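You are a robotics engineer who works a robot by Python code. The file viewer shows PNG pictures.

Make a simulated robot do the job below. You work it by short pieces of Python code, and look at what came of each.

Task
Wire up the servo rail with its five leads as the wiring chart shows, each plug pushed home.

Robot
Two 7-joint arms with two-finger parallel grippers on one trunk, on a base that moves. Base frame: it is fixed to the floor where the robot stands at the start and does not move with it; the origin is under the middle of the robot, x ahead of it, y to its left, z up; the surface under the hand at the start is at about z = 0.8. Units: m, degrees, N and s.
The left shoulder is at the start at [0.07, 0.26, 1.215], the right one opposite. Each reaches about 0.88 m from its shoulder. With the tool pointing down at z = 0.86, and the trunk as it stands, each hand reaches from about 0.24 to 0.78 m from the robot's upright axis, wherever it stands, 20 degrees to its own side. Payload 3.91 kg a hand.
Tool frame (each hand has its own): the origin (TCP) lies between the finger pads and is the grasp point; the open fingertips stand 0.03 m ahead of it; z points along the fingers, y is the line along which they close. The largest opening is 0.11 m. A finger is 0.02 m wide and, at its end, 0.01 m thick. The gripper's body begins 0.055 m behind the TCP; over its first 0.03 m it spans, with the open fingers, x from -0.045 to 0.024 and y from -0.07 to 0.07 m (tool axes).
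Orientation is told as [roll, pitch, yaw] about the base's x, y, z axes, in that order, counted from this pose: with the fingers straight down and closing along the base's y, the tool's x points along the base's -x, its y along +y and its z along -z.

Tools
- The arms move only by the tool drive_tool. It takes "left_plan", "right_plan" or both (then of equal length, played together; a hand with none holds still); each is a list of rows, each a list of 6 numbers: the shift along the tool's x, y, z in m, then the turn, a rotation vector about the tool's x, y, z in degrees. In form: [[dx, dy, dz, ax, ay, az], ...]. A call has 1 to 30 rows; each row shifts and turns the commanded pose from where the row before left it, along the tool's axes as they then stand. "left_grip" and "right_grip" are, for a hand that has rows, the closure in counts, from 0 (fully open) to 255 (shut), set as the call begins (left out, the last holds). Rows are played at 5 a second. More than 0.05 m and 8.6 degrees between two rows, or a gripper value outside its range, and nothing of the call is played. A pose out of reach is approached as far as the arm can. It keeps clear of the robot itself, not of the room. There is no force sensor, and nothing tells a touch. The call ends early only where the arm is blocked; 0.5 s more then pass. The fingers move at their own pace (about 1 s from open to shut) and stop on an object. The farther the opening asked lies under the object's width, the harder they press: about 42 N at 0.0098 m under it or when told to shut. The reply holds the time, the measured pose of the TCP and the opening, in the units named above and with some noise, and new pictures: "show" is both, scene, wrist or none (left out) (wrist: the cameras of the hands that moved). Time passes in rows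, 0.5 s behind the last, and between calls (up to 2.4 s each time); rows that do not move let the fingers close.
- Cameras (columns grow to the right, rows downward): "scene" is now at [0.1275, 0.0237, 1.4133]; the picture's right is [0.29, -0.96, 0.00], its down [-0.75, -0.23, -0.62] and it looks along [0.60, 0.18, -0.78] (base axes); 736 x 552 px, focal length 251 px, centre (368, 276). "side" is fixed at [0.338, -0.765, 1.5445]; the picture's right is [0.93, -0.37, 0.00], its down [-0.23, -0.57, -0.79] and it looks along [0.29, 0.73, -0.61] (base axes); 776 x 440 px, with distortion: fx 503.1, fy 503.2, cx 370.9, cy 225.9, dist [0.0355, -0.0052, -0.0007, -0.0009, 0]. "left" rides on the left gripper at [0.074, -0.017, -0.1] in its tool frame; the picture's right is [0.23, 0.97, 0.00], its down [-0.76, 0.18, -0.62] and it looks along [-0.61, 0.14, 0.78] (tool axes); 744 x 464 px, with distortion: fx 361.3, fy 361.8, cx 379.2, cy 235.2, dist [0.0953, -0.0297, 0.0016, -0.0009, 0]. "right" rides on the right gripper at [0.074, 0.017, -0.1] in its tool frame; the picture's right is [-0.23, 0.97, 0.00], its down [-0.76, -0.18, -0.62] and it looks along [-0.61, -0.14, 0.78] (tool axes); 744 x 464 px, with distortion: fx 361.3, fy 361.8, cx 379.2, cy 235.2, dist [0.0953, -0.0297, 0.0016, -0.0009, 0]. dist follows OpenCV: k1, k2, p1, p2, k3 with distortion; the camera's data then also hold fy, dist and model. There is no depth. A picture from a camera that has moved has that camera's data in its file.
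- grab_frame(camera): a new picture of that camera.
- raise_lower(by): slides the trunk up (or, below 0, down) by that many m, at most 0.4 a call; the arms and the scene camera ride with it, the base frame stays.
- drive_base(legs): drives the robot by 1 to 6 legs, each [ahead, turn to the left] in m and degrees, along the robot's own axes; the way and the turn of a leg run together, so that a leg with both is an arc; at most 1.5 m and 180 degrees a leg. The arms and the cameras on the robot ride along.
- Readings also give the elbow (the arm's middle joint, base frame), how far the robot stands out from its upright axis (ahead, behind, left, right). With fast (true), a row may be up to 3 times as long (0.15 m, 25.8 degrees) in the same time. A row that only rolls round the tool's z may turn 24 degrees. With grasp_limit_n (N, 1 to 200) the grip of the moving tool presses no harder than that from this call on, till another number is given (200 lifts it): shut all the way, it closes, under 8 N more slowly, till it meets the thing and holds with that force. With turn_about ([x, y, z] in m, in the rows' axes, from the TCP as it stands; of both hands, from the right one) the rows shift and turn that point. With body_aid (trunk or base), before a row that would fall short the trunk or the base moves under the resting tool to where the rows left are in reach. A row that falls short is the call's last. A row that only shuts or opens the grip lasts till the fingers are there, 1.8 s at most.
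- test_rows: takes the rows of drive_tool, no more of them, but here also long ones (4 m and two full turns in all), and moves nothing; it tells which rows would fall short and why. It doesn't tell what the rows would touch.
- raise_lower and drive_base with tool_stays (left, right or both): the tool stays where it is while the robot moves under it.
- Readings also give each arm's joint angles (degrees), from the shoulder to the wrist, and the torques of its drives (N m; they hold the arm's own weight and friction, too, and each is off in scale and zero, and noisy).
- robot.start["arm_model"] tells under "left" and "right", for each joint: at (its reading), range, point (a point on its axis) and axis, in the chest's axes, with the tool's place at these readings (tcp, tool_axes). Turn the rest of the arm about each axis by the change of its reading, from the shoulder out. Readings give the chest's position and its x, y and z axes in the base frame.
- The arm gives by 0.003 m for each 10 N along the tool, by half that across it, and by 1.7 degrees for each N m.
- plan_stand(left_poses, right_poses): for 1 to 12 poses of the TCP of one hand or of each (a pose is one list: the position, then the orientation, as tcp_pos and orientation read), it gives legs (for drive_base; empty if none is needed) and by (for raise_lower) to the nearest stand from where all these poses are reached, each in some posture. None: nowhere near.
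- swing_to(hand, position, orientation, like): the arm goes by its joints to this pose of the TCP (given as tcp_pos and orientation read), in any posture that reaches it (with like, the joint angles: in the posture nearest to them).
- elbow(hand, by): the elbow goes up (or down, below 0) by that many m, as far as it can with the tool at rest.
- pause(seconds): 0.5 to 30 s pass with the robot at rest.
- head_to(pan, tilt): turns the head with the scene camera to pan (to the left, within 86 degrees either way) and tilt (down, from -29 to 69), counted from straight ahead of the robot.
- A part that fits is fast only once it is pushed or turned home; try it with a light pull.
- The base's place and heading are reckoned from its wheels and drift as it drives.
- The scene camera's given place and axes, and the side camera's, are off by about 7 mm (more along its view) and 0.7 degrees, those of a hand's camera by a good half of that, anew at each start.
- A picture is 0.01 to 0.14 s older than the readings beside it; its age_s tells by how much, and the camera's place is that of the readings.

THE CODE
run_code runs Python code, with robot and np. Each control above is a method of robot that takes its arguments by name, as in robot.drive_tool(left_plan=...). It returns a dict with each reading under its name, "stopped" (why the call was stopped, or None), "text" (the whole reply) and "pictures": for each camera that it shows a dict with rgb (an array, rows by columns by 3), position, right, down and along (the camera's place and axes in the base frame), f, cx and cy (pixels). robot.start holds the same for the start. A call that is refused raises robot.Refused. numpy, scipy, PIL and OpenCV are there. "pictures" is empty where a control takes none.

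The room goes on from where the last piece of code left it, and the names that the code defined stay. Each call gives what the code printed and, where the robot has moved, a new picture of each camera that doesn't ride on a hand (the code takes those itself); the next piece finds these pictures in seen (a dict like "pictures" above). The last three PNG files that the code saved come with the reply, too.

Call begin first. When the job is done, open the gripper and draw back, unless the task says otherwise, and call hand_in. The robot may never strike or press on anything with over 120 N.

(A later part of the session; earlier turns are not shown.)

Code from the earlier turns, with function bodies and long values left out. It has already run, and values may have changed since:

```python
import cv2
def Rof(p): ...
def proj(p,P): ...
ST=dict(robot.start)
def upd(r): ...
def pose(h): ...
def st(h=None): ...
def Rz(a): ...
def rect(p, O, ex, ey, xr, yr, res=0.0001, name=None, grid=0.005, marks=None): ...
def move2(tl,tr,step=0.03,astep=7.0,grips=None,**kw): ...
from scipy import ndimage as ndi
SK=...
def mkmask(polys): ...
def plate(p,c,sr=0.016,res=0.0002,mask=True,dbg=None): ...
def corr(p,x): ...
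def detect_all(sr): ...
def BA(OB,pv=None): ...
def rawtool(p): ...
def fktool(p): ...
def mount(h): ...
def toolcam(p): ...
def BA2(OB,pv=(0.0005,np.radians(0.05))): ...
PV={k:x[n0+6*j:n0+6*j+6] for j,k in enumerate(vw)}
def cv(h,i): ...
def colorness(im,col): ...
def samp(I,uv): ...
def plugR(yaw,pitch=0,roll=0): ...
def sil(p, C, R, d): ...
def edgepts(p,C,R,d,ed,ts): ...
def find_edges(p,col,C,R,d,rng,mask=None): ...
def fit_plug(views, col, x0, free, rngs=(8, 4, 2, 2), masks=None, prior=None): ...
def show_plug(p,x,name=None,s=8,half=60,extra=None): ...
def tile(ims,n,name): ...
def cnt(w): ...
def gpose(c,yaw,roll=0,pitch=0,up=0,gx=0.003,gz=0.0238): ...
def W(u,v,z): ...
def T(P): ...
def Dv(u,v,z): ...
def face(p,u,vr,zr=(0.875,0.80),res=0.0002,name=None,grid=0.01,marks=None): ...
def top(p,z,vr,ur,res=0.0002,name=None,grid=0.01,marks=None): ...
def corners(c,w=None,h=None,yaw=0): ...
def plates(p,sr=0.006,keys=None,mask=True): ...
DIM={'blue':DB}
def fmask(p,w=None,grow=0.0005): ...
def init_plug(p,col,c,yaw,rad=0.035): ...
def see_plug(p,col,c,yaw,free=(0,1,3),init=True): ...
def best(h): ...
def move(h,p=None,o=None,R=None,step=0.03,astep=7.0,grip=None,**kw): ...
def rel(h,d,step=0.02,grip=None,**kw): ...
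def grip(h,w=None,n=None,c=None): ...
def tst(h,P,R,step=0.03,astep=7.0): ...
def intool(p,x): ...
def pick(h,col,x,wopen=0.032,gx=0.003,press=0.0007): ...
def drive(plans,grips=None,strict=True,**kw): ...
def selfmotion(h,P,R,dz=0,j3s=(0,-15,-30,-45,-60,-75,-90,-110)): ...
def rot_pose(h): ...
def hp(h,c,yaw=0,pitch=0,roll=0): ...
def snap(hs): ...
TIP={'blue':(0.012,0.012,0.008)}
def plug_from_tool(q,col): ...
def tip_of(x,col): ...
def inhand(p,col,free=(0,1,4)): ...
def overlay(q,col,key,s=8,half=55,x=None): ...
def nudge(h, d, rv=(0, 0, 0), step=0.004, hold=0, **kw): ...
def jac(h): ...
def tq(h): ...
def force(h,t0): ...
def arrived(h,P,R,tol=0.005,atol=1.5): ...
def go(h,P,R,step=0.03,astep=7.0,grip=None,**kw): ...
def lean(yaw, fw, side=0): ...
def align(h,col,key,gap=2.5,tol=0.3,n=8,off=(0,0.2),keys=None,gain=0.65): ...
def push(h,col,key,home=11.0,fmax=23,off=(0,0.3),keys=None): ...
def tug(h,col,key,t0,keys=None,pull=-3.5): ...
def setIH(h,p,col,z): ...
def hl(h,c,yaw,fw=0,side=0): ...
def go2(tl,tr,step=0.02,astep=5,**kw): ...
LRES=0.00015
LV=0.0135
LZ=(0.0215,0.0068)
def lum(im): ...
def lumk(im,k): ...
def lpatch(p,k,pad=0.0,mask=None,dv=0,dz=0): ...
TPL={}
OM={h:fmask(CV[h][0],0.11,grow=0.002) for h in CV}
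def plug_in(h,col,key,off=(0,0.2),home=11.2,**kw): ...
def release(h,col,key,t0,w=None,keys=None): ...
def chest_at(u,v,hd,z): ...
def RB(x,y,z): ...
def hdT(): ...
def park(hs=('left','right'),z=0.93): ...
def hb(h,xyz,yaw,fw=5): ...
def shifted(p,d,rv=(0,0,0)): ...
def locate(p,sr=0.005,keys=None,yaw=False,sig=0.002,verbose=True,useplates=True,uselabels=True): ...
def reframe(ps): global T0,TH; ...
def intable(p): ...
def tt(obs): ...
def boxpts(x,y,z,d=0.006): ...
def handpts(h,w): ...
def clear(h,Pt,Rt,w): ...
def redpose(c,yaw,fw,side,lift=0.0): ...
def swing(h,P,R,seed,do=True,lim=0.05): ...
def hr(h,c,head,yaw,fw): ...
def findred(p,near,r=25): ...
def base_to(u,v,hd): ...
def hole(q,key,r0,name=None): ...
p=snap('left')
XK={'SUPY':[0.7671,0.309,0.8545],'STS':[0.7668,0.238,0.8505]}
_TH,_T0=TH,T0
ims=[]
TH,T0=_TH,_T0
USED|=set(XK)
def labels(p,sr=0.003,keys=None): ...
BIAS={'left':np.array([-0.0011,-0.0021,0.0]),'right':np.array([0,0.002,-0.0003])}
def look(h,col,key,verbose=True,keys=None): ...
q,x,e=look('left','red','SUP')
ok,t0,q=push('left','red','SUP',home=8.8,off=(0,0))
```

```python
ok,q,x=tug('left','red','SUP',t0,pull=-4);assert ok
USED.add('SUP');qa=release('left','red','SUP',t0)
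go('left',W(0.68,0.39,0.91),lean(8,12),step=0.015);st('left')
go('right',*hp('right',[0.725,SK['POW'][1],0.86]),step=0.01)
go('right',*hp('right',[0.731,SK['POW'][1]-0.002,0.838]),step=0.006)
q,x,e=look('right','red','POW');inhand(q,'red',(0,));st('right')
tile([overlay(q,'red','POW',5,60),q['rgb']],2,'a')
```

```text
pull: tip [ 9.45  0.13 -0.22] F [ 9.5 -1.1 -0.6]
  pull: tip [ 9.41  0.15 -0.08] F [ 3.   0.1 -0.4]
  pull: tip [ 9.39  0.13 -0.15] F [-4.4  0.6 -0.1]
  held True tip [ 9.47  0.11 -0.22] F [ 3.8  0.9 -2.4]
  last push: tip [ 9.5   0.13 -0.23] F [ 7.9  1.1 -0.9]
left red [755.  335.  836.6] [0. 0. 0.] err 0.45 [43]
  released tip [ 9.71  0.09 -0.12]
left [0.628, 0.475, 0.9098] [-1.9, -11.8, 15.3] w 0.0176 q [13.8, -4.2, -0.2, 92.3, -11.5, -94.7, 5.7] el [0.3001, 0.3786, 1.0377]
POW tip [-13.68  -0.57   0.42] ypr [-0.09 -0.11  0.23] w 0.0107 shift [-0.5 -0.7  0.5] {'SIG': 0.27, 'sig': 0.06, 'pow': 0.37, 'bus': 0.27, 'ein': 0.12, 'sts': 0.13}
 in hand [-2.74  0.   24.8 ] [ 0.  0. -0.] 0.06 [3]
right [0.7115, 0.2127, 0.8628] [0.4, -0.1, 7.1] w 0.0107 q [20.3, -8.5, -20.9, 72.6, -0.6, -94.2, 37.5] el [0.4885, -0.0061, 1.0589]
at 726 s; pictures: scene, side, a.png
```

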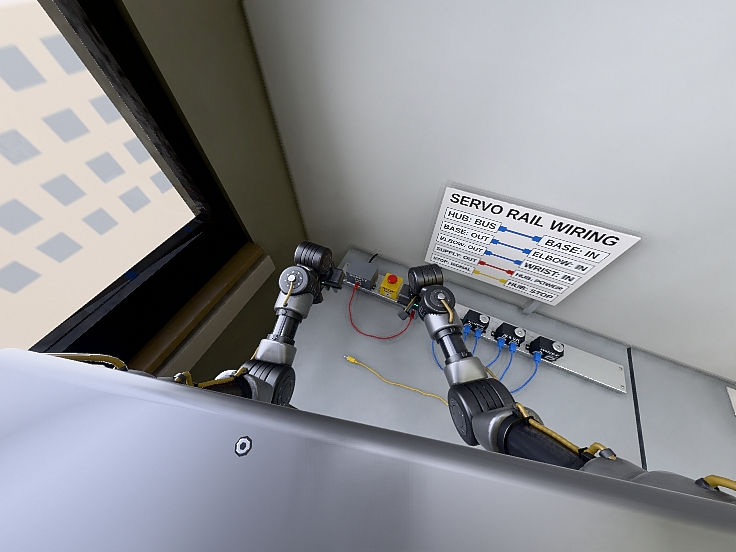

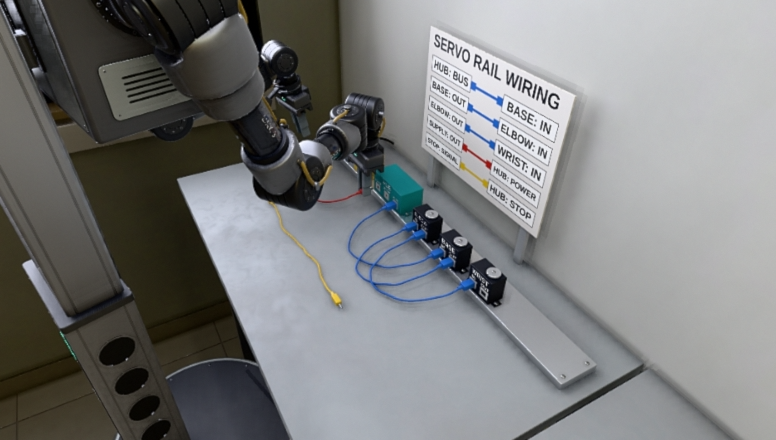

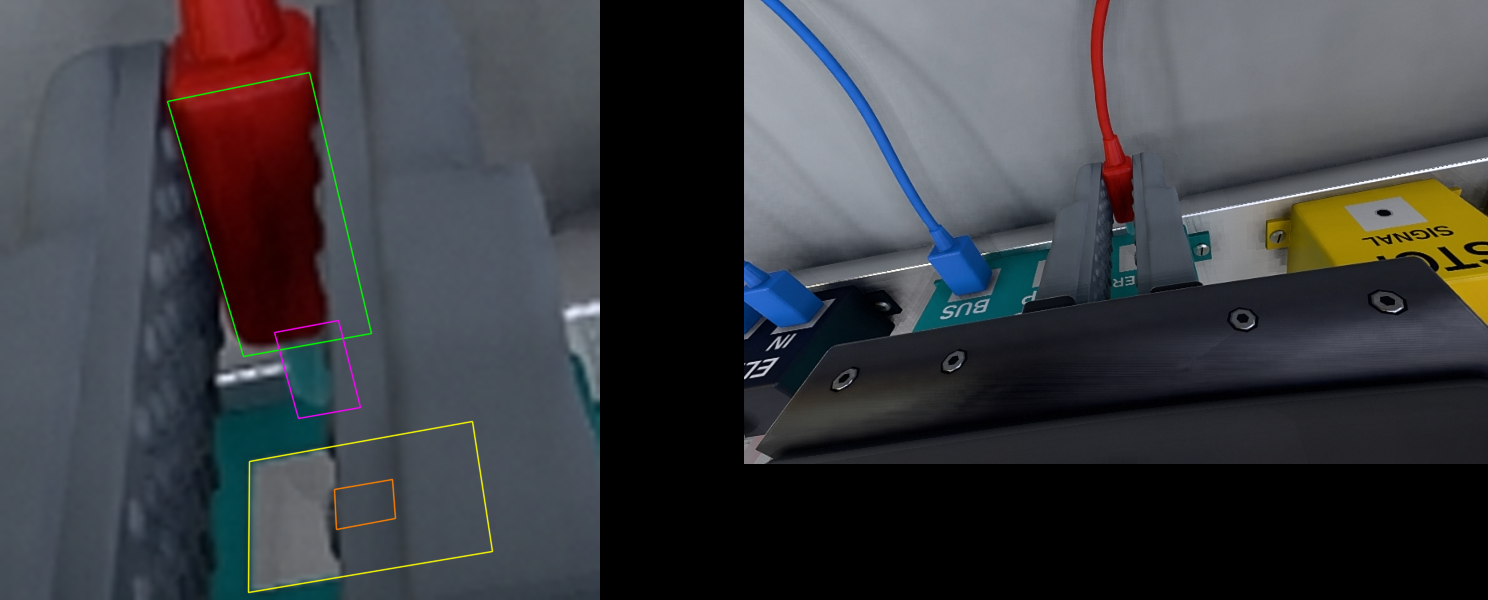

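```python
r=upd(robot.drive_base(legs=[[0,5]],tool_stays='both'));st();print(ST['stands out'])
ok,t0=plug_in('right','red','POW',off=(0,0.1),home=9.0)
```

```text
left [0.6286, 0.4754, 0.9097] [-1.7, -11.6, 15.1] w 0.0176 q [17.2, -5.3, -6.2, 86.9, -11.6, -93.2, 7.2] el [0.2996, 0.3833, 1.0478]
right [0.7117, 0.2125, 0.8625] [0.0, 0.1, 7.1] w 0.0107 q [17.5, -5.7, -17.3, 78.1, 0.4, -96.4, 37.1] el [0.4913, -0.0063, 1.0497]
[0.584, 0.284, 0.323, 0.323]
POW tip [-13.4   -1.66   0.02] ypr [-0.09  0.06 -0.13] w 0.0107 shift [-0.  -2.1 -0.7] {'SIG': 0.26, 'sig': 0.07, 'pow': 0.35, 'bus': 0.3, 'ein': 0.12, 'sts': 0.17}
POW tip [-3.38 -1.09 -0.51] ypr [-0.05  0.13 -0.1 ] w 0.0107 shift [-0.5 -1.9  0.1] {'SIG': 0.27, 'sig': 0.07, 'pow': 0.34, 'hst': 0.4, 'bus': 0.39, 'ein': 0.18, 'sts': 0.17}
POW tip [-2.49 -0.68  0.32] ypr [-0.05  0.13 -0.1 ] w 0.0107 shift [-0.1 -1.7 -0.3] {'SIG': 0.24, 'sig': 0.08, 'pow': 0.29, 'hst': 0.4, 'bus': 0.41, 'ein': 0.19, 'sts': 0.17}
POW tip [-2.85  0.29  0.16] ypr [-0.05  0.19 -0.1 ] w 0.0107 shift [ 0.1 -1.3 -0.4] {'SIG': 0.26, 'sig': 0.06, 'pow': 0.34, 'hst': 0.36, 'bus': 0.39, 'ein': 0.19, 'sts': 0.23}
POW tip [-1.11 -0.04 -0.24] F [0.  0.2 0.1] pitch 0.1
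POW tip [1.42 0.35 0.55] F [ 0.1 -0.8  0.1] pitch 0.13
POW tip [ 2.87  0.08 -1.14] F [3.4 0.2 1.9] pitch 0.36
POW tip [ 4.84  0.08 -1.17] F [ 7.  -0.8  2.8] pitch 0.69
POW tip [ 5.76  0.08 -1.19] F [10.2 -2.7  2.5] pitch 0.88
POW tip [ 9.41  0.06 -1.21] F [ 8.5 -0.6  1. ] pitch 0.69
POW tip [10.2   0.09 -1.24] F [13.6 -1.8  1.1] pitch 0.89
POW tip [10.21  0.09 -1.24] F [15.4 -0.9  1.1] pitch 0.98
POW tip [10.2   0.1  -1.28] F [20.9 -0.8  1.2] pitch 1.24
POW tip [10.22  0.11 -1.28] F [24.6 -1.8  1.8] pitch 1.41
 in hand [-2.69 -0.   24.8 ] [-0.  0. -0.] 0.0 [0]
  pull: tip [10.23  0.09 -1.23] F [15.6 -1.   2.4]
  pull: tip [10.23  0.09 -1.2 ] F [3.8 2.  3.2]
  pull: tip [10.23  0.08 -1.15] F [-1.1  2.6  4.1]
  pull: tip [10.22  0.07 -1.14] F [-3.   1.7  4.6]
  pull: tip [10.17  0.06 -1.1 ] F [-5.7  2.7  4.9]
  held True tip [10.15  0.06 -1.13] F [0.5 4.6 3.2]
  last push: tip [10.16  0.06 -1.16] F [6.3 2.4 2. ]
right red [754.5 120.7 836.2] [0. 0. 0.] err 0.22 [31]
  released tip [ 9.57  0.06 -0.97]
at 759 s; pictures: scene, side, a.png
```

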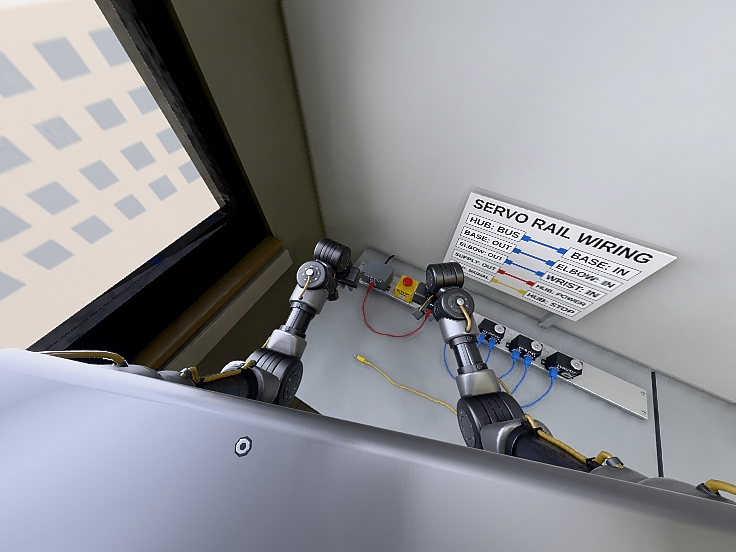

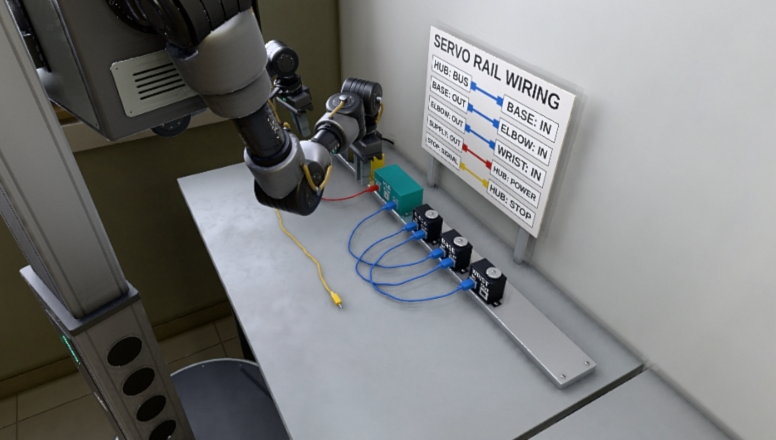

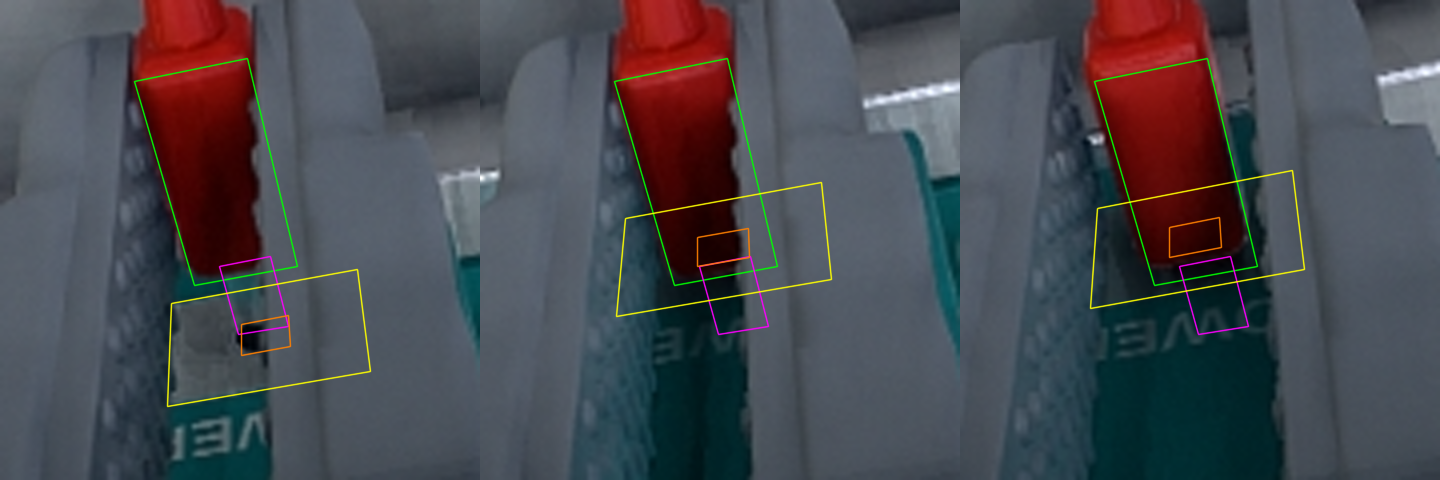

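```python
go('right',W(0.68,0.07,0.915),lean(10,14),step=0.02)
r=upd(robot.raise_lower(by=0.03))
park(z=0.94);print(ST['stands out']);st()
r=upd(robot.drive_base(legs=[[0,float(-8-hdT())]]));upd(robot.head_to(pan=0,tilt=58));print(hdT())
DIM['yellow']=[0.0246,0.0111,0.011];TIP['yellow']=(0.013,0.0035,0.0035)
VL=[];VRr=[]
for (ul,vl,ur,vr,yl,up) in((0.53,0.25,0.525,-0.15,30,0.06),(0.521,0.247,0.522,-0.146,90,0.045)):
    go2(gpose([ul,vl,0.806],yl,up=up),gpose([ur,vr,0.806],-yl,up=up),grips={'left':cnt(0.045),'right':cnt(0.045)})
    a,b=snap(['left','right']);VL.append(a);VRr.append(b)
st()
xl=see_plug(a,'yellow',[0.521,0.247,0.806],90);xr=see_plug(b,'yellow',[0.522,-0.146,0.806],-90)
tile([a['rgb'],b['rgb']],2,'b')
tile([show_plug(p,x,s=4,half=60,extra=TIP['yellow']) for V,x in((VL,xl),(VRr,xr)) for p in V],4,'a')
```

```text
[0.481, 0.284, 0.353, 0.348]
left [0.5267, 0.4828, 0.9392] [0.2, -22.3, 26.2] w 0.0176 q [-0.6, 6.0, -12.6, 110.0, -8.3, -86.3, 22.0] el [0.1652, 0.3971, 1.0485]
right [0.7111, 0.1079, 0.9405] [0.1, -22.1, 26.5] w 0.0179 q [-0.8, 5.5, -11.9, 110.4, -8.1, -86.9, 21.1] el [0.4211, -0.1222, 1.0497]
-7.8668283962344585
left [0.4906, 0.311, 0.8771] [0.1, -0.1, 96.8] w 0.0446 q [-17.1, 9.8, -20.5, 116.4, 22.7, -97.6, 97.4] el [0.2007, 0.4042, 1.0603]
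right [0.5424, -0.0713, 0.8748] [-0.3, 0.0, -82.7] w 0.0448 q [-5.3, 7.0, -30.3, 106.7, 21.4, -99.4, 91.7] el [0.2633, -0.2025, 1.0499]
left yellow [522.7 240.3 806. ] [89.5  0.   0. ] err 0.2 [66]
right yellow [ 520.1 -153.7  806. ] [-90.3   0.    0. ] err 0.17 [66]
at 774 s; pictures: scene, side, b.png, a.png
```

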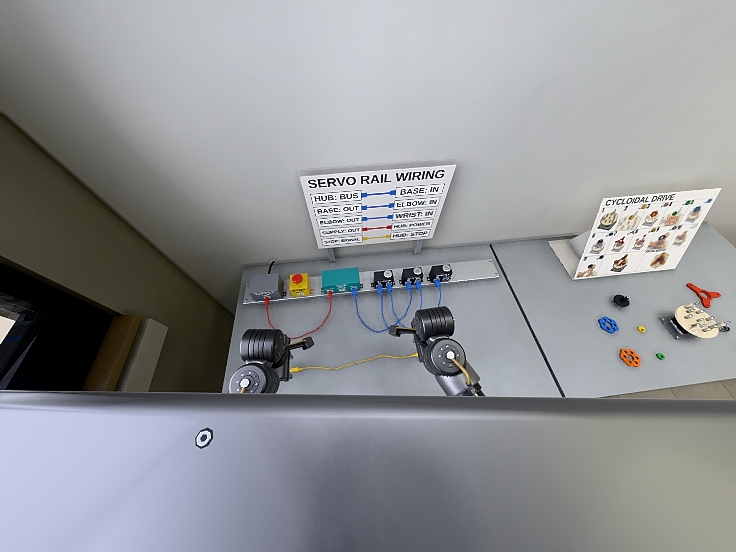

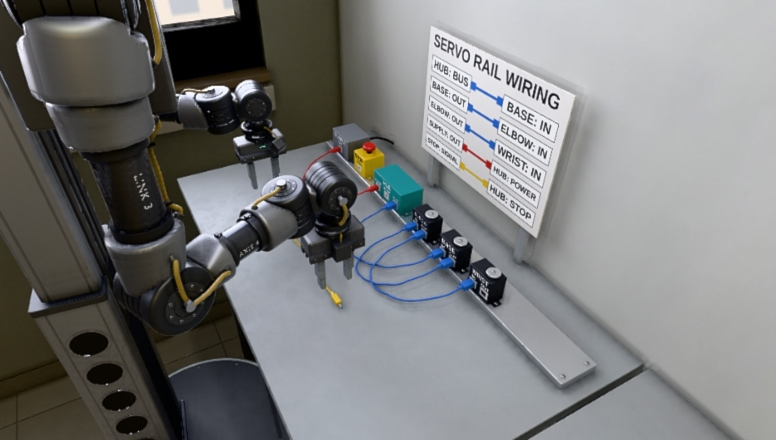

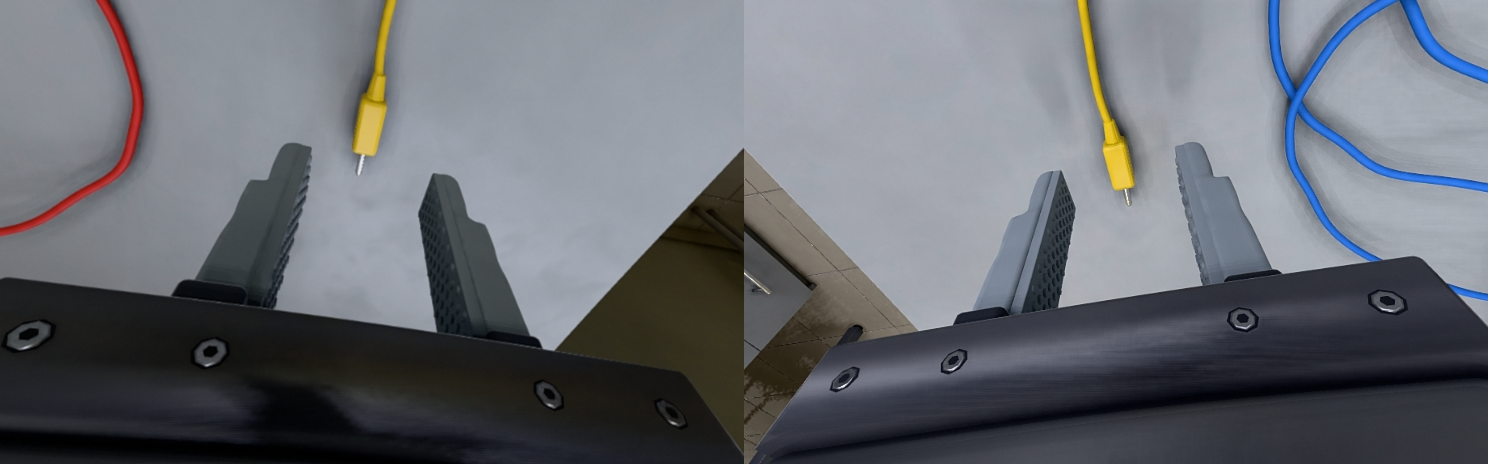

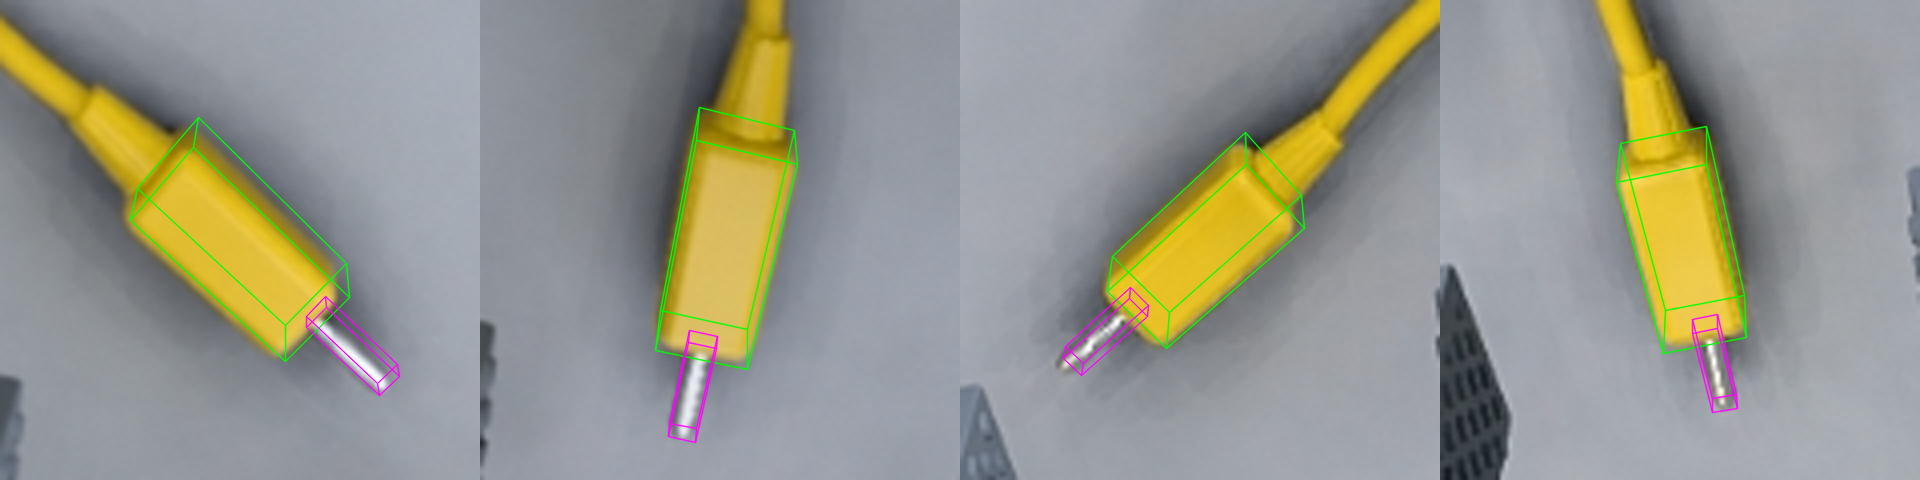

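```python
TIP['yellow']=(0.014,0.0035,0.0035)
xl,PL=pick('left','yellow',xl,wopen=0.028,press=0.0009)
xr,PR=pick('right','yellow',xr,wopen=0.028,press=0.0009)
setIH('left',PL[3],'yellow',0.0249);setIH('right',PR[3],'yellow',0.0244)
tile([overlay(p,'yellow',None,4,60) for p in(PL[2],PL[3],PR[2],PR[3])],4,'a')
assert 0.01<PL[3]['w']<0.0115 and 0.01<PR[3]['w']<0.0115
go2(hl('left',[0.522,0.236,0.90],90,6),hl('right',[0.52,-0.149,0.90],-90,6),step=0.015)
go2(hb('left',(0.37,0.188,0.91),85,10),hb('right',(0.37,-0.188,0.91),-85,10))
r=upd(robot.drive_base(legs=[[0,float(7-hdT())]]));upd(robot.head_to(pan=5,tilt=55));st();print([T(pose(h)[0]) for h in('left','right')])
```

```text
left yellow [522.5 240.6 806. ] [89.8  0.   0. ] err 0.09 [66]
left yellow [522.3 240.2 806. ] [89.7  0.   0. ] err 0.07 [66]
 in tool [-0.0031  0.0002  0.0282] [-0.057  -0.0206  0.0446]
left yellow [523.1 239.3 806. ] [90.  0.  0.] err 0.11 [66]
 in tool [-0.0021 -0.0002  0.0233] [0.0475 0.0864 0.1764] tcp [0.5229 0.2372 0.8293]
left yellow [523.  239.9 805.3] [89.9  0.   0. ] err 0.07 [66]
 in tool, z free [-0.0026 -0.0001  0.024 ] [ 0.0472  0.0866 -0.0113]
 width 0.0107 tcp [0.5225 0.2373 0.8293]
right yellow [ 520.3 -154.5  806. ] [-90.2   0.    0. ] err 0.09 [66]
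right yellow [ 520.1 -154.7  806. ] [-90.1   0.    0. ] err 0.15 [66]
 in tool [-0.0041 -0.0006  0.0275] [ 0.1258 -0.0809 -0.2296]
right yellow [ 520.2 -154.7  806. ] [-90.1   0.    0. ] err 0.11 [66]
 in tool [-0.003   0.0001  0.0245] [-0.2524  0.0686  0.2468] tcp [ 0.52   -0.1516  0.8305]
right yellow [ 520.  -155.5  804.8] [-89.8   0.    0. ] err 0.08 [66]
 in tool, z free [-0.0039 -0.0001  0.0257] [-0.252   0.07    0.5687]
 width 0.0107 tcp [ 0.5198 -0.1516  0.8306]
left IH [-3.4705  0.     24.9   ] 0.04938274945907204 [5]
right IH [-3.0868  0.     24.4   ] 0.04567743945482494 [4]
left [0.5153, 0.358, 0.9346] [-10.0, -0.6, 99.8] w 0.0107 q [-4.9, 12.1, -29.4, 118.3, 17.6, -99.7, 99.5] el [0.1922, 0.422, 1.0524]
right [0.6066, 0.0008, 0.9325] [9.8, -1.0, -70.5] w 0.0107 q [-4.0, 13.5, -31.7, 118.0, 23.0, -99.8, 96.0] el [0.3569, -0.2177, 1.055]
[array([0.552 , 0.2878, 0.935 ]), array([ 0.5981, -0.078 ,  0.9329])]
at 791 s; pictures: scene, side, a.png
```

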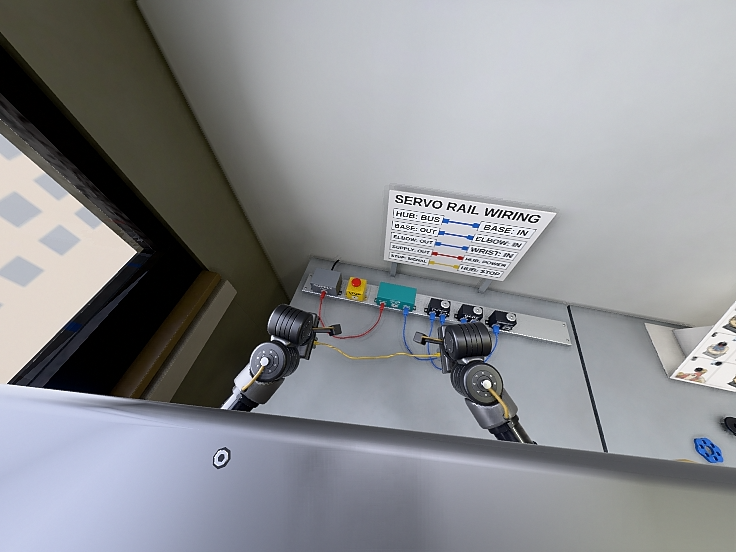

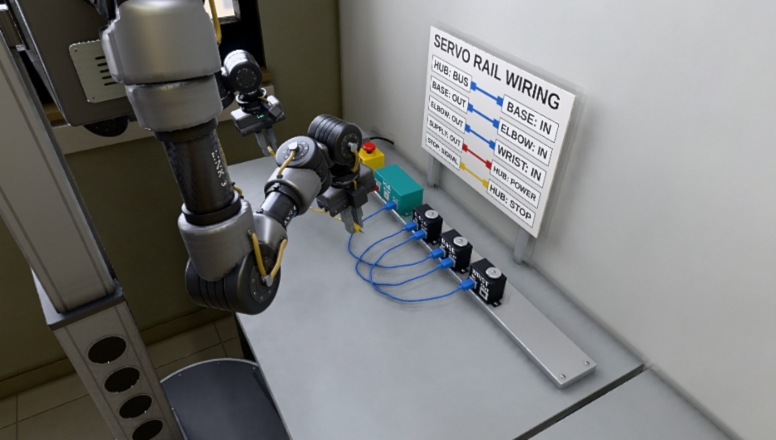

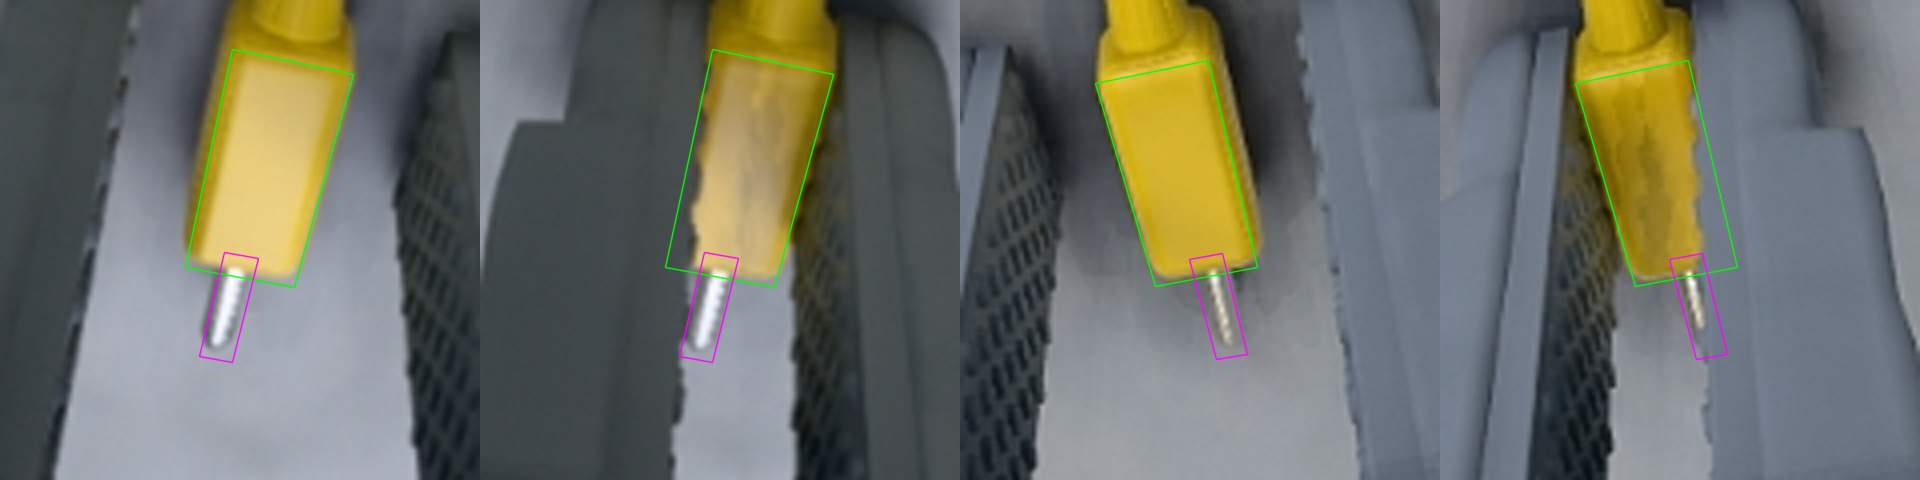

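```python
st()
print(SK, USED)
```

```text
left [0.5153, 0.358, 0.9346] [-10.0, -0.6, 99.8] w 0.0107 q [-4.9, 12.1, -29.4, 118.3, 17.6, -99.7, 99.5] el [0.1922, 0.422, 1.0524]
right [0.6066, 0.0008, 0.9325] [9.8, -1.0, -70.5] w 0.0107 q [-4.0, 13.5, -31.7, 118.0, 23.0, -99.8, 96.0] el [0.3569, -0.2177, 1.055]
{'SUP': [0.7670644541405237, 0.33491206984698607, 0.8367366973906327], 'SIG': [0.7668062219902985, 0.22175259871538902, 0.8370797395271513], 'POW': [0.7667234551270015, 0.12063741143122017, 0.8371597304260563], 'HST': [0.76697249727564, 0.07931515568095186, 0.8369699725543904], 'BUS': [0.7673517451404372, 0.037980915321917476, 0.8367509917935176], 'EIN': [0.7675449736745844, -0.05218492993387582, 0.8366581993710518], 'EOUT': [0.7675999332224449, -0.08603757751709773, 0.8366718493167278], 'BIN': [0.7677348039226571, -0.15638954145991976, 0.8365959241140215], 'BOUT': [0.7677507374499087, -0.19018476835975034, 0.8366212244509127], 'WIN': [0.7678668635622373, -0.2605156774363402, 0.8365207750074174], 'WOUT': [0.7684017009279734, -0.2943835919461583, 0.8362644109179587], 'SUPY': [0.7671, 0.309, 0.8545], 'STS': [0.7668, 0.238, 0.8505]} {'SUP', 'BOUT', 'STS', 'BIN', 'BUS', 'EOUT', 'EIN', 'POW', 'SUPY', 'WIN'}
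at 791 s; pictures: none, as the robot has not moved
```

```python
go2(hl('left',[0.67,0.26,0.895],50,8),hl('right',[0.67,-0.06,0.895],-45,8))
st()
a,b=snap(['left','right'])
tile([a['rgb'],b['rgb']],2,'a')
```

```text
left [0.6292, 0.3435, 0.9202] [-6.1, -5.3, 57.3] w 0.0107 q [8.6, -0.6, -20.4, 96.7, 3.7, -97.1, 59.5] el [0.2995, 0.3716, 1.0564]
right [0.6694, 0.0282, 0.9187] [5.8, -5.5, -38.0] w 0.0107 q [3.6, 4.9, -23.5, 104.5, 13.1, -99.2, 62.8] el [0.3956, -0.1515, 1.051]
at 794 s; pictures: scene, side, a.png
```

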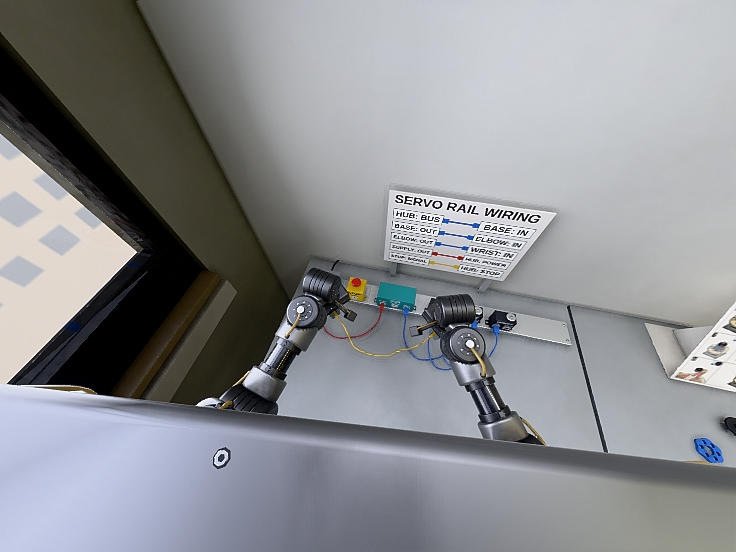

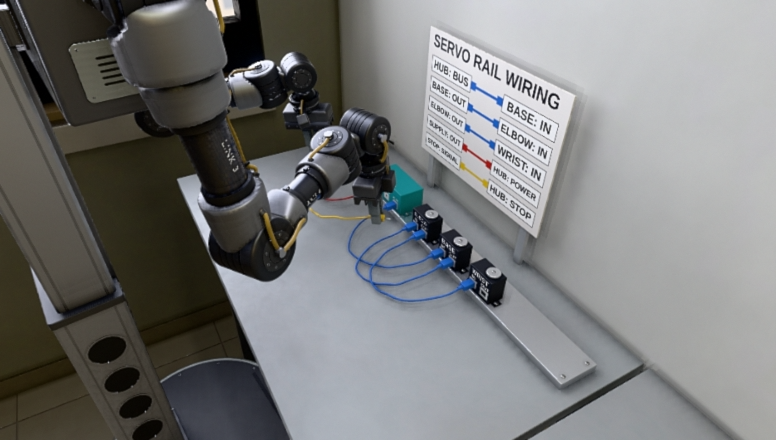

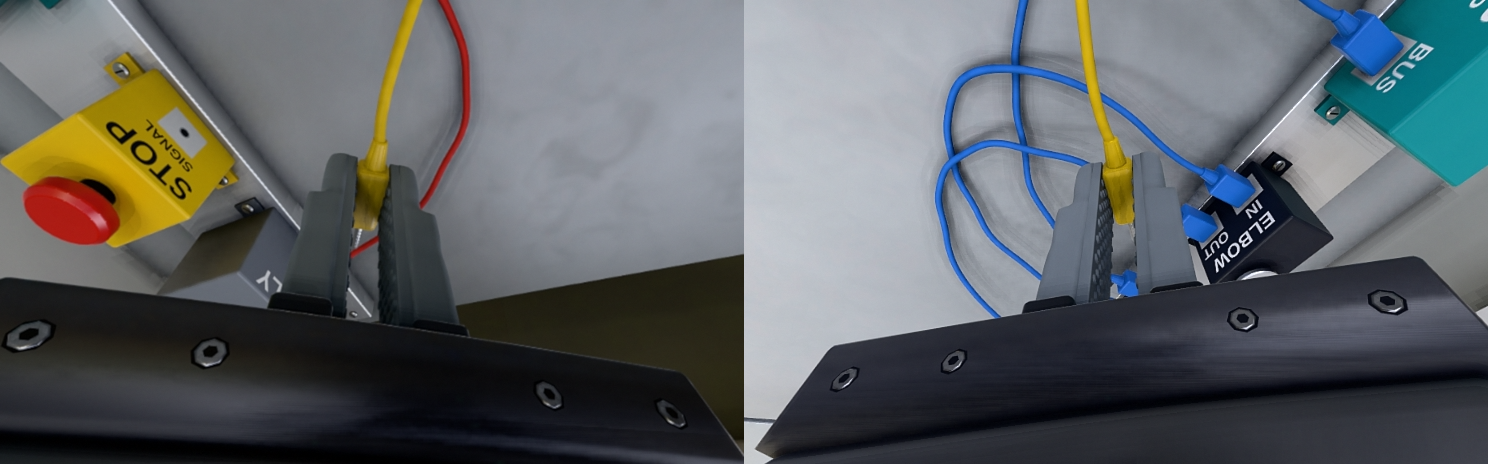

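```python
go2(hl('left',[0.70,0.225,0.875],5,3),hl('right',[0.70,-0.02,0.885],-3,4))
r=robot.raise_lower(by=-0.03,tool_stays='both');upd(r);print(r['stopped'])
st()
a,b=snap(['left','right'])
qa=locate(a);qb=locate(b)
tile([a['rgb'],b['rgb']],2,'a')
```

```text
None
left [0.6679, 0.3115, 0.8982] [-0.2, -2.9, 12.6] w 0.0107 q [16.1, -6.9, -15.6, 86.0, -13.9, -100.8, 28.6] el [0.3523, 0.3405, 1.0468]
right [0.6959, 0.0709, 0.9097] [0.4, -4.5, 3.9] w 0.0107 q [10.3, -2.3, -17.3, 97.6, -3.5, -104.0, 31.3] el [0.423, -0.0959, 1.0329]
left shift(uvz mm) [-0.37  1.66 -0.97] rot [0.07 0.01 0.34] {'sup': 0.05, 'pow': 0.09, 'hst': 0.4, 'supy': 0.04, 'sts': 0.33}
right shift(uvz mm) [ 0.32  3.9  -0.36] rot [-0.08 -0.    0.2 ] {'HST': 0.05, 'pow': 0.12, 'hst': 0.04, 'bus': 0.25, 'eout': 0.16, 'bin': 0.06, 'bout': 0.06}
at 798 s; pictures: scene, side, a.png
```

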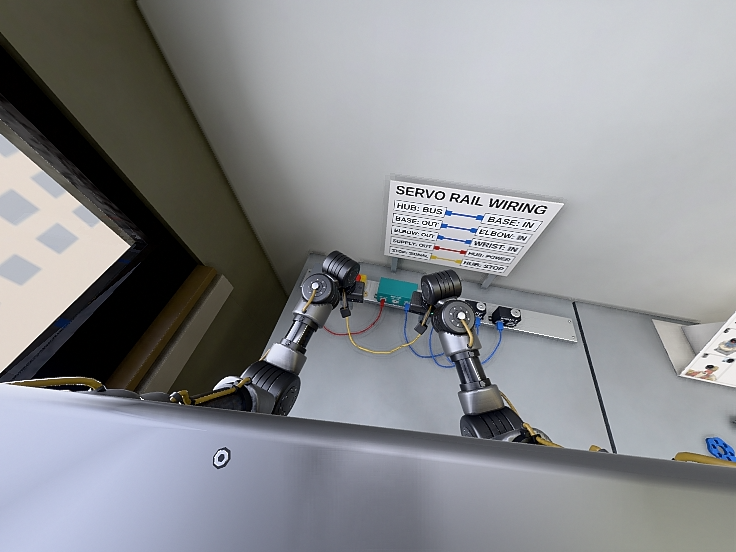

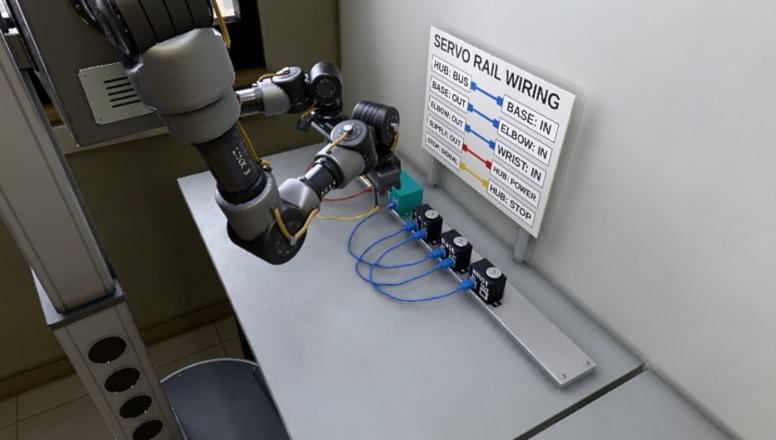

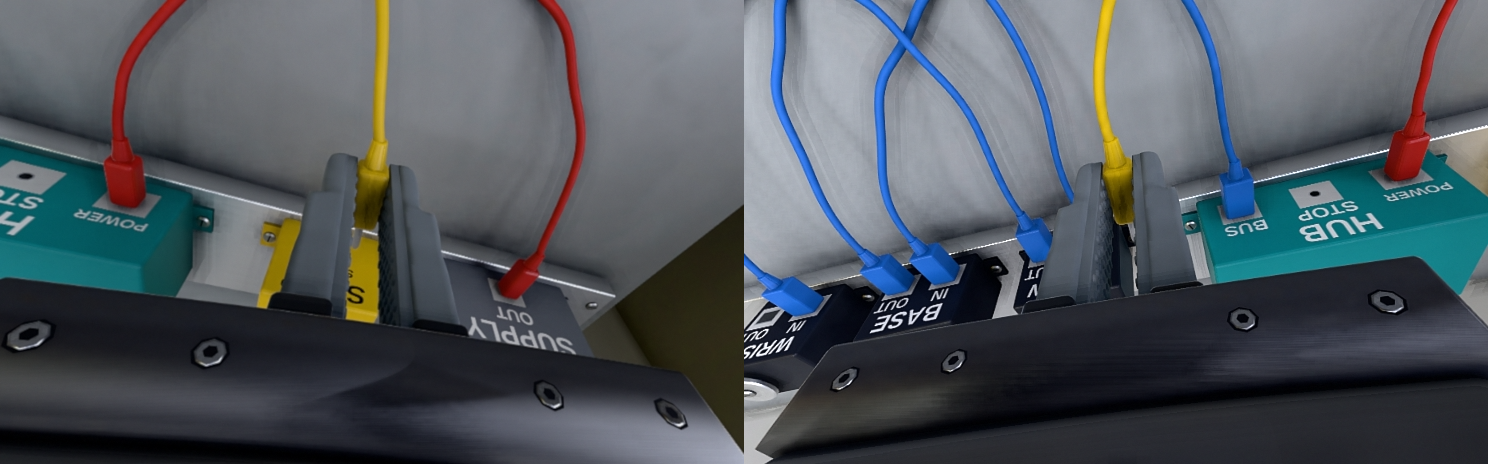

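```python
reframe([shifted(a,Dv(*BIAS['left'])),shifted(b,Dv(*BIAS['right']))])
go('left',*hp('left',[0.718,SK['SIG'][1],0.855]))
go('left',*hp('left',[0.726,SK['SIG'][1],0.838]))
q,x,e=look('left','yellow','SIG')
inhand(q,'yellow',(0,))
tile([overlay(q,'yellow','SIG',4,70)],1,'a')
tile([q['rgb']],1,'b')
st()
```

```text
nothing to locate by
right shift(uvz mm) [ 0.27  1.65 -0.03] rot [-0.02  0.    0.26] {'HST': 0.05, 'pow': 0.17, 'hst': 0.01, 'bus': 0.37, 'eout': 0.05, 'bin': 0.12, 'bout': 0.08, 'win': 0.17, 'wout': 0.82}
TH 6.904978227973002 T0 [ 0.0031  0.0051 -0.0004]
SIG tip [-16.05   1.09   2.32] ypr [-0.06 -0.14  0.07] w 0.0107 shift [0.8 2.3 0.8] {'sup': 0.04, 'sig': 0.19, 'pow': 0.02}
 in hand [-3.27 -0.   24.9 ] [-0.  0. -0.] 0.05 [3]
left [0.6929, 0.3128, 0.8643] [-0.1, -0.1, 6.9] w 0.0107 q [21.5, -7.3, -14.9, 71.8, -15.3, -94.4, 24.3] el [0.3819, 0.3464, 1.0611]
right [0.6958, 0.0717, 0.9087] [0.4, -4.5, 3.8] w 0.0107 q [10.2, -2.3, -17.4, 97.6, -3.5, -104.0, 31.3] el [0.423, -0.0959, 1.0329]
at 800 s; pictures: scene, side, a.png, b.png
```

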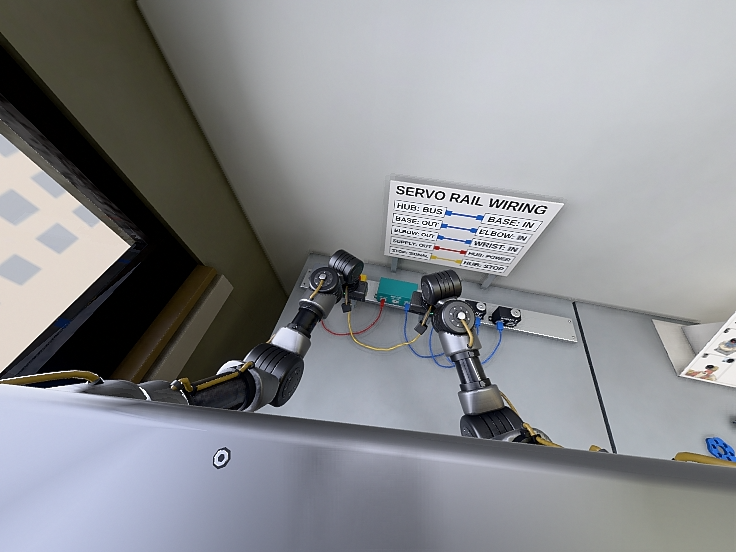

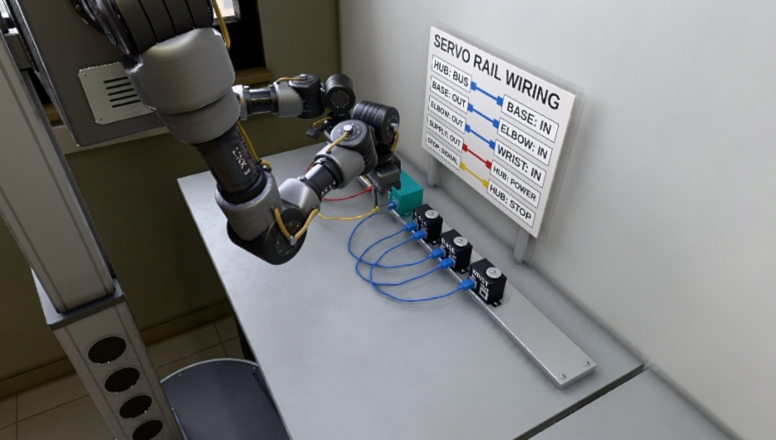

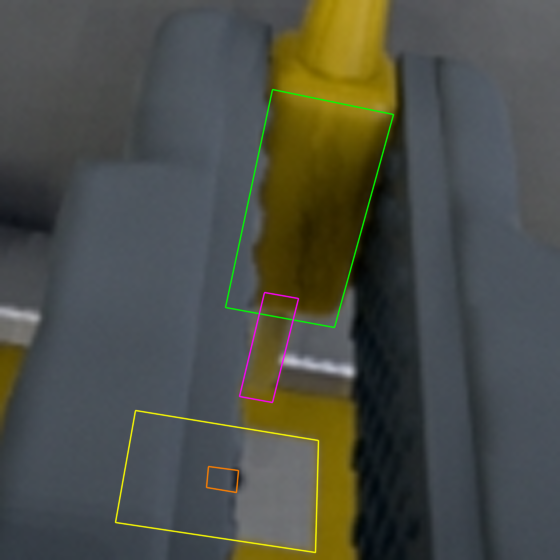

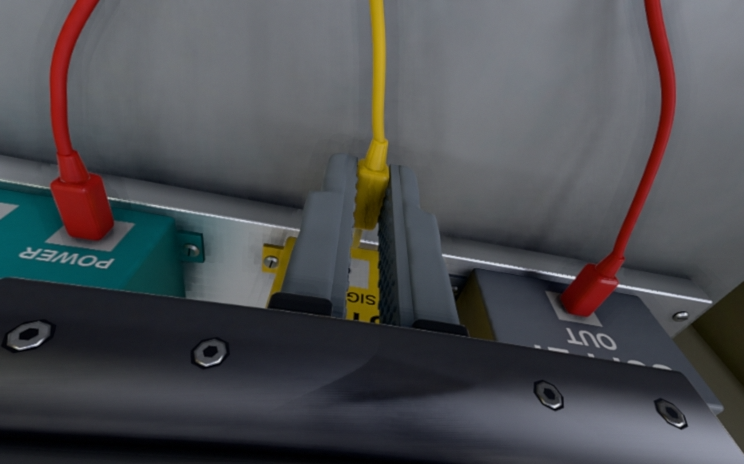

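```python
ok,t0=plug_in('left','yellow','SIG',off=(0,0),home=13.2)
print(ok);st()
```

```text
SIG tip [-16.06   0.97   2.35] ypr [-0.06 -0.13  0.07] w 0.0107 shift [0.8 2.3 0.7] {'sup': 0.04, 'sig': 0.19, 'pow': 0.02}
SIG tip [-3.16 -0.57  0.5 ] ypr [-0.13 -0.05  0.01] w 0.0107 shift [0.6 1.8 0.5] {'sup': 0.1, 'sig': 0.11, 'pow': 0.03, 'supy': 0.05, 'sts': 0.3}
SIG tip [-2.09  0.66 -0.73] ypr [-0.13 -0.15  0.02] w 0.0107 shift [0.9 2.3 0.3] {'sup': 0.08, 'sig': 0.1, 'pow': 0.03, 'supy': 0.04, 'sts': 0.19}
SIG tip [-3.24  0.41 -0.9 ] ypr [-0.13 -0.1   0.02] w 0.0107 shift [ 1.2  1.4 -0.3] {'sup': 0.03, 'sig': 0.14, 'pow': 0.03, 'supy': 0.08, 'sts': 0.12}
SIG tip [-2.85 -0.6   0.9 ] ypr [-0.13 -0.15  0.01] w 0.0107 shift [ 0.5  2.  -0.3] {'sup': 0.06, 'sig': 0.11, 'pow': 0.04, 'supy': 0.07, 'sts': 0.33}
SIG tip [-2.89 -0.57  0.87] ypr [-0.13 -0.15  0.02] w 0.0107 shift [ 0.6  2.  -0.3] {'sup': 0.06, 'sig': 0.11, 'pow': 0.04, 'supy': 0.07, 'sts': 0.31}
SIG tip [-2.99  0.44 -0.35] ypr [-0.13 -0.11  0.02] w 0.0107 shift [0.5 1.5 0.8] {'sup': 0.07, 'sig': 0.15, 'pow': 0.02, 'supy': 0.05, 'sts': 0.11}
SIG tip [-2.63 -0.56 -0.51] ypr [-0.13 -0.05  0.02] w 0.0107 shift [0.8 2.1 0.4] {'sup': 0.08, 'sig': 0.13, 'pow': 0.04, 'supy': 0.08, 'sts': 0.17}
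SIG tip [-1.53 -0.38 -0.7 ] F [ 0.2 -0.2 -0.8] pitch -0.14
SIG tip [ 0.62  0.02 -0.16] F [-0.5  0.   0.5] pitch -0.1
SIG tip [ 2.08  0.34 -0.98] F [ 0.9 -0.7 -0.6] pitch -0.05
SIG tip [ 4.59  0.15 -0.89] F [ 4.3 -0.1 -1.1] pitch 0.05
SIG tip [ 8.18  0.14 -0.88] F [ 4.8  0.3 -0.4] pitch 0.04
SIG tip [ 9.22  0.11 -0.91] F [ 8.8  0.5 -2.1] pitch 0.21
SIG tip [10.14  0.11 -0.91] F [11.8 -0.5 -2.5] pitch 0.33
SIG tip [13.06  0.13 -0.91] F [10.7  0.3 -1.4] pitch 0.34
SIG tip [14.55  0.13 -0.95] F [14.9 -0.2 -2.6] pitch 0.48
SIG tip [14.56  0.12 -0.97] F [18.4  1.  -3. ] pitch 0.61
SIG tip [14.59  0.17 -0.96] F [20.9  0.9 -4.5] pitch 0.64
SIG tip [14.59  0.1  -1.04] F [29.9 -1.8 -6.4] pitch 1.0
 in hand [-3.56  0.   24.9 ] [ 0.  0. -0.] 0.09 [2]
  pull: tip [14.58  0.1  -0.96] F [13.7  0.  -4.3]
  pull: tip [14.6   0.1  -0.92] F [ 5.1 -0.  -0.6]
  pull: tip [14.6   0.08 -0.87] F [-0.2  2.1 -0.2]
  pull: tip [14.58  0.09 -0.85] F [-3.6  2.1  1.5]
  held True tip [14.58  0.08 -0.89] F [ 4.8  0.8 -0.2]
  last push: tip [14.6   0.11 -0.94] F [10.6 -0.3 -1.9]
left yellow [754.8 221.9 836.3] [0. 0. 0.] err 0.75 [58]
  released tip [14.27  0.17 -0.82]
True
left [0.6905, 0.3123, 0.8945] [0.1, 0.0, 6.9] w 0.018 q [20.9, -8.3, -13.5, 77.8, -15.3, -100.4, 23.2] el [0.3824, 0.3426, 1.062]
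right [0.6973, 0.0695, 0.9085] [0.2, -4.0, 4.3] w 0.0107 q [10.4, -2.5, -17.1, 97.3, -3.7, -104.2, 30.7] el [0.428, -0.0951, 1.0322]
at 837 s; pictures: scene, side, a.png
```

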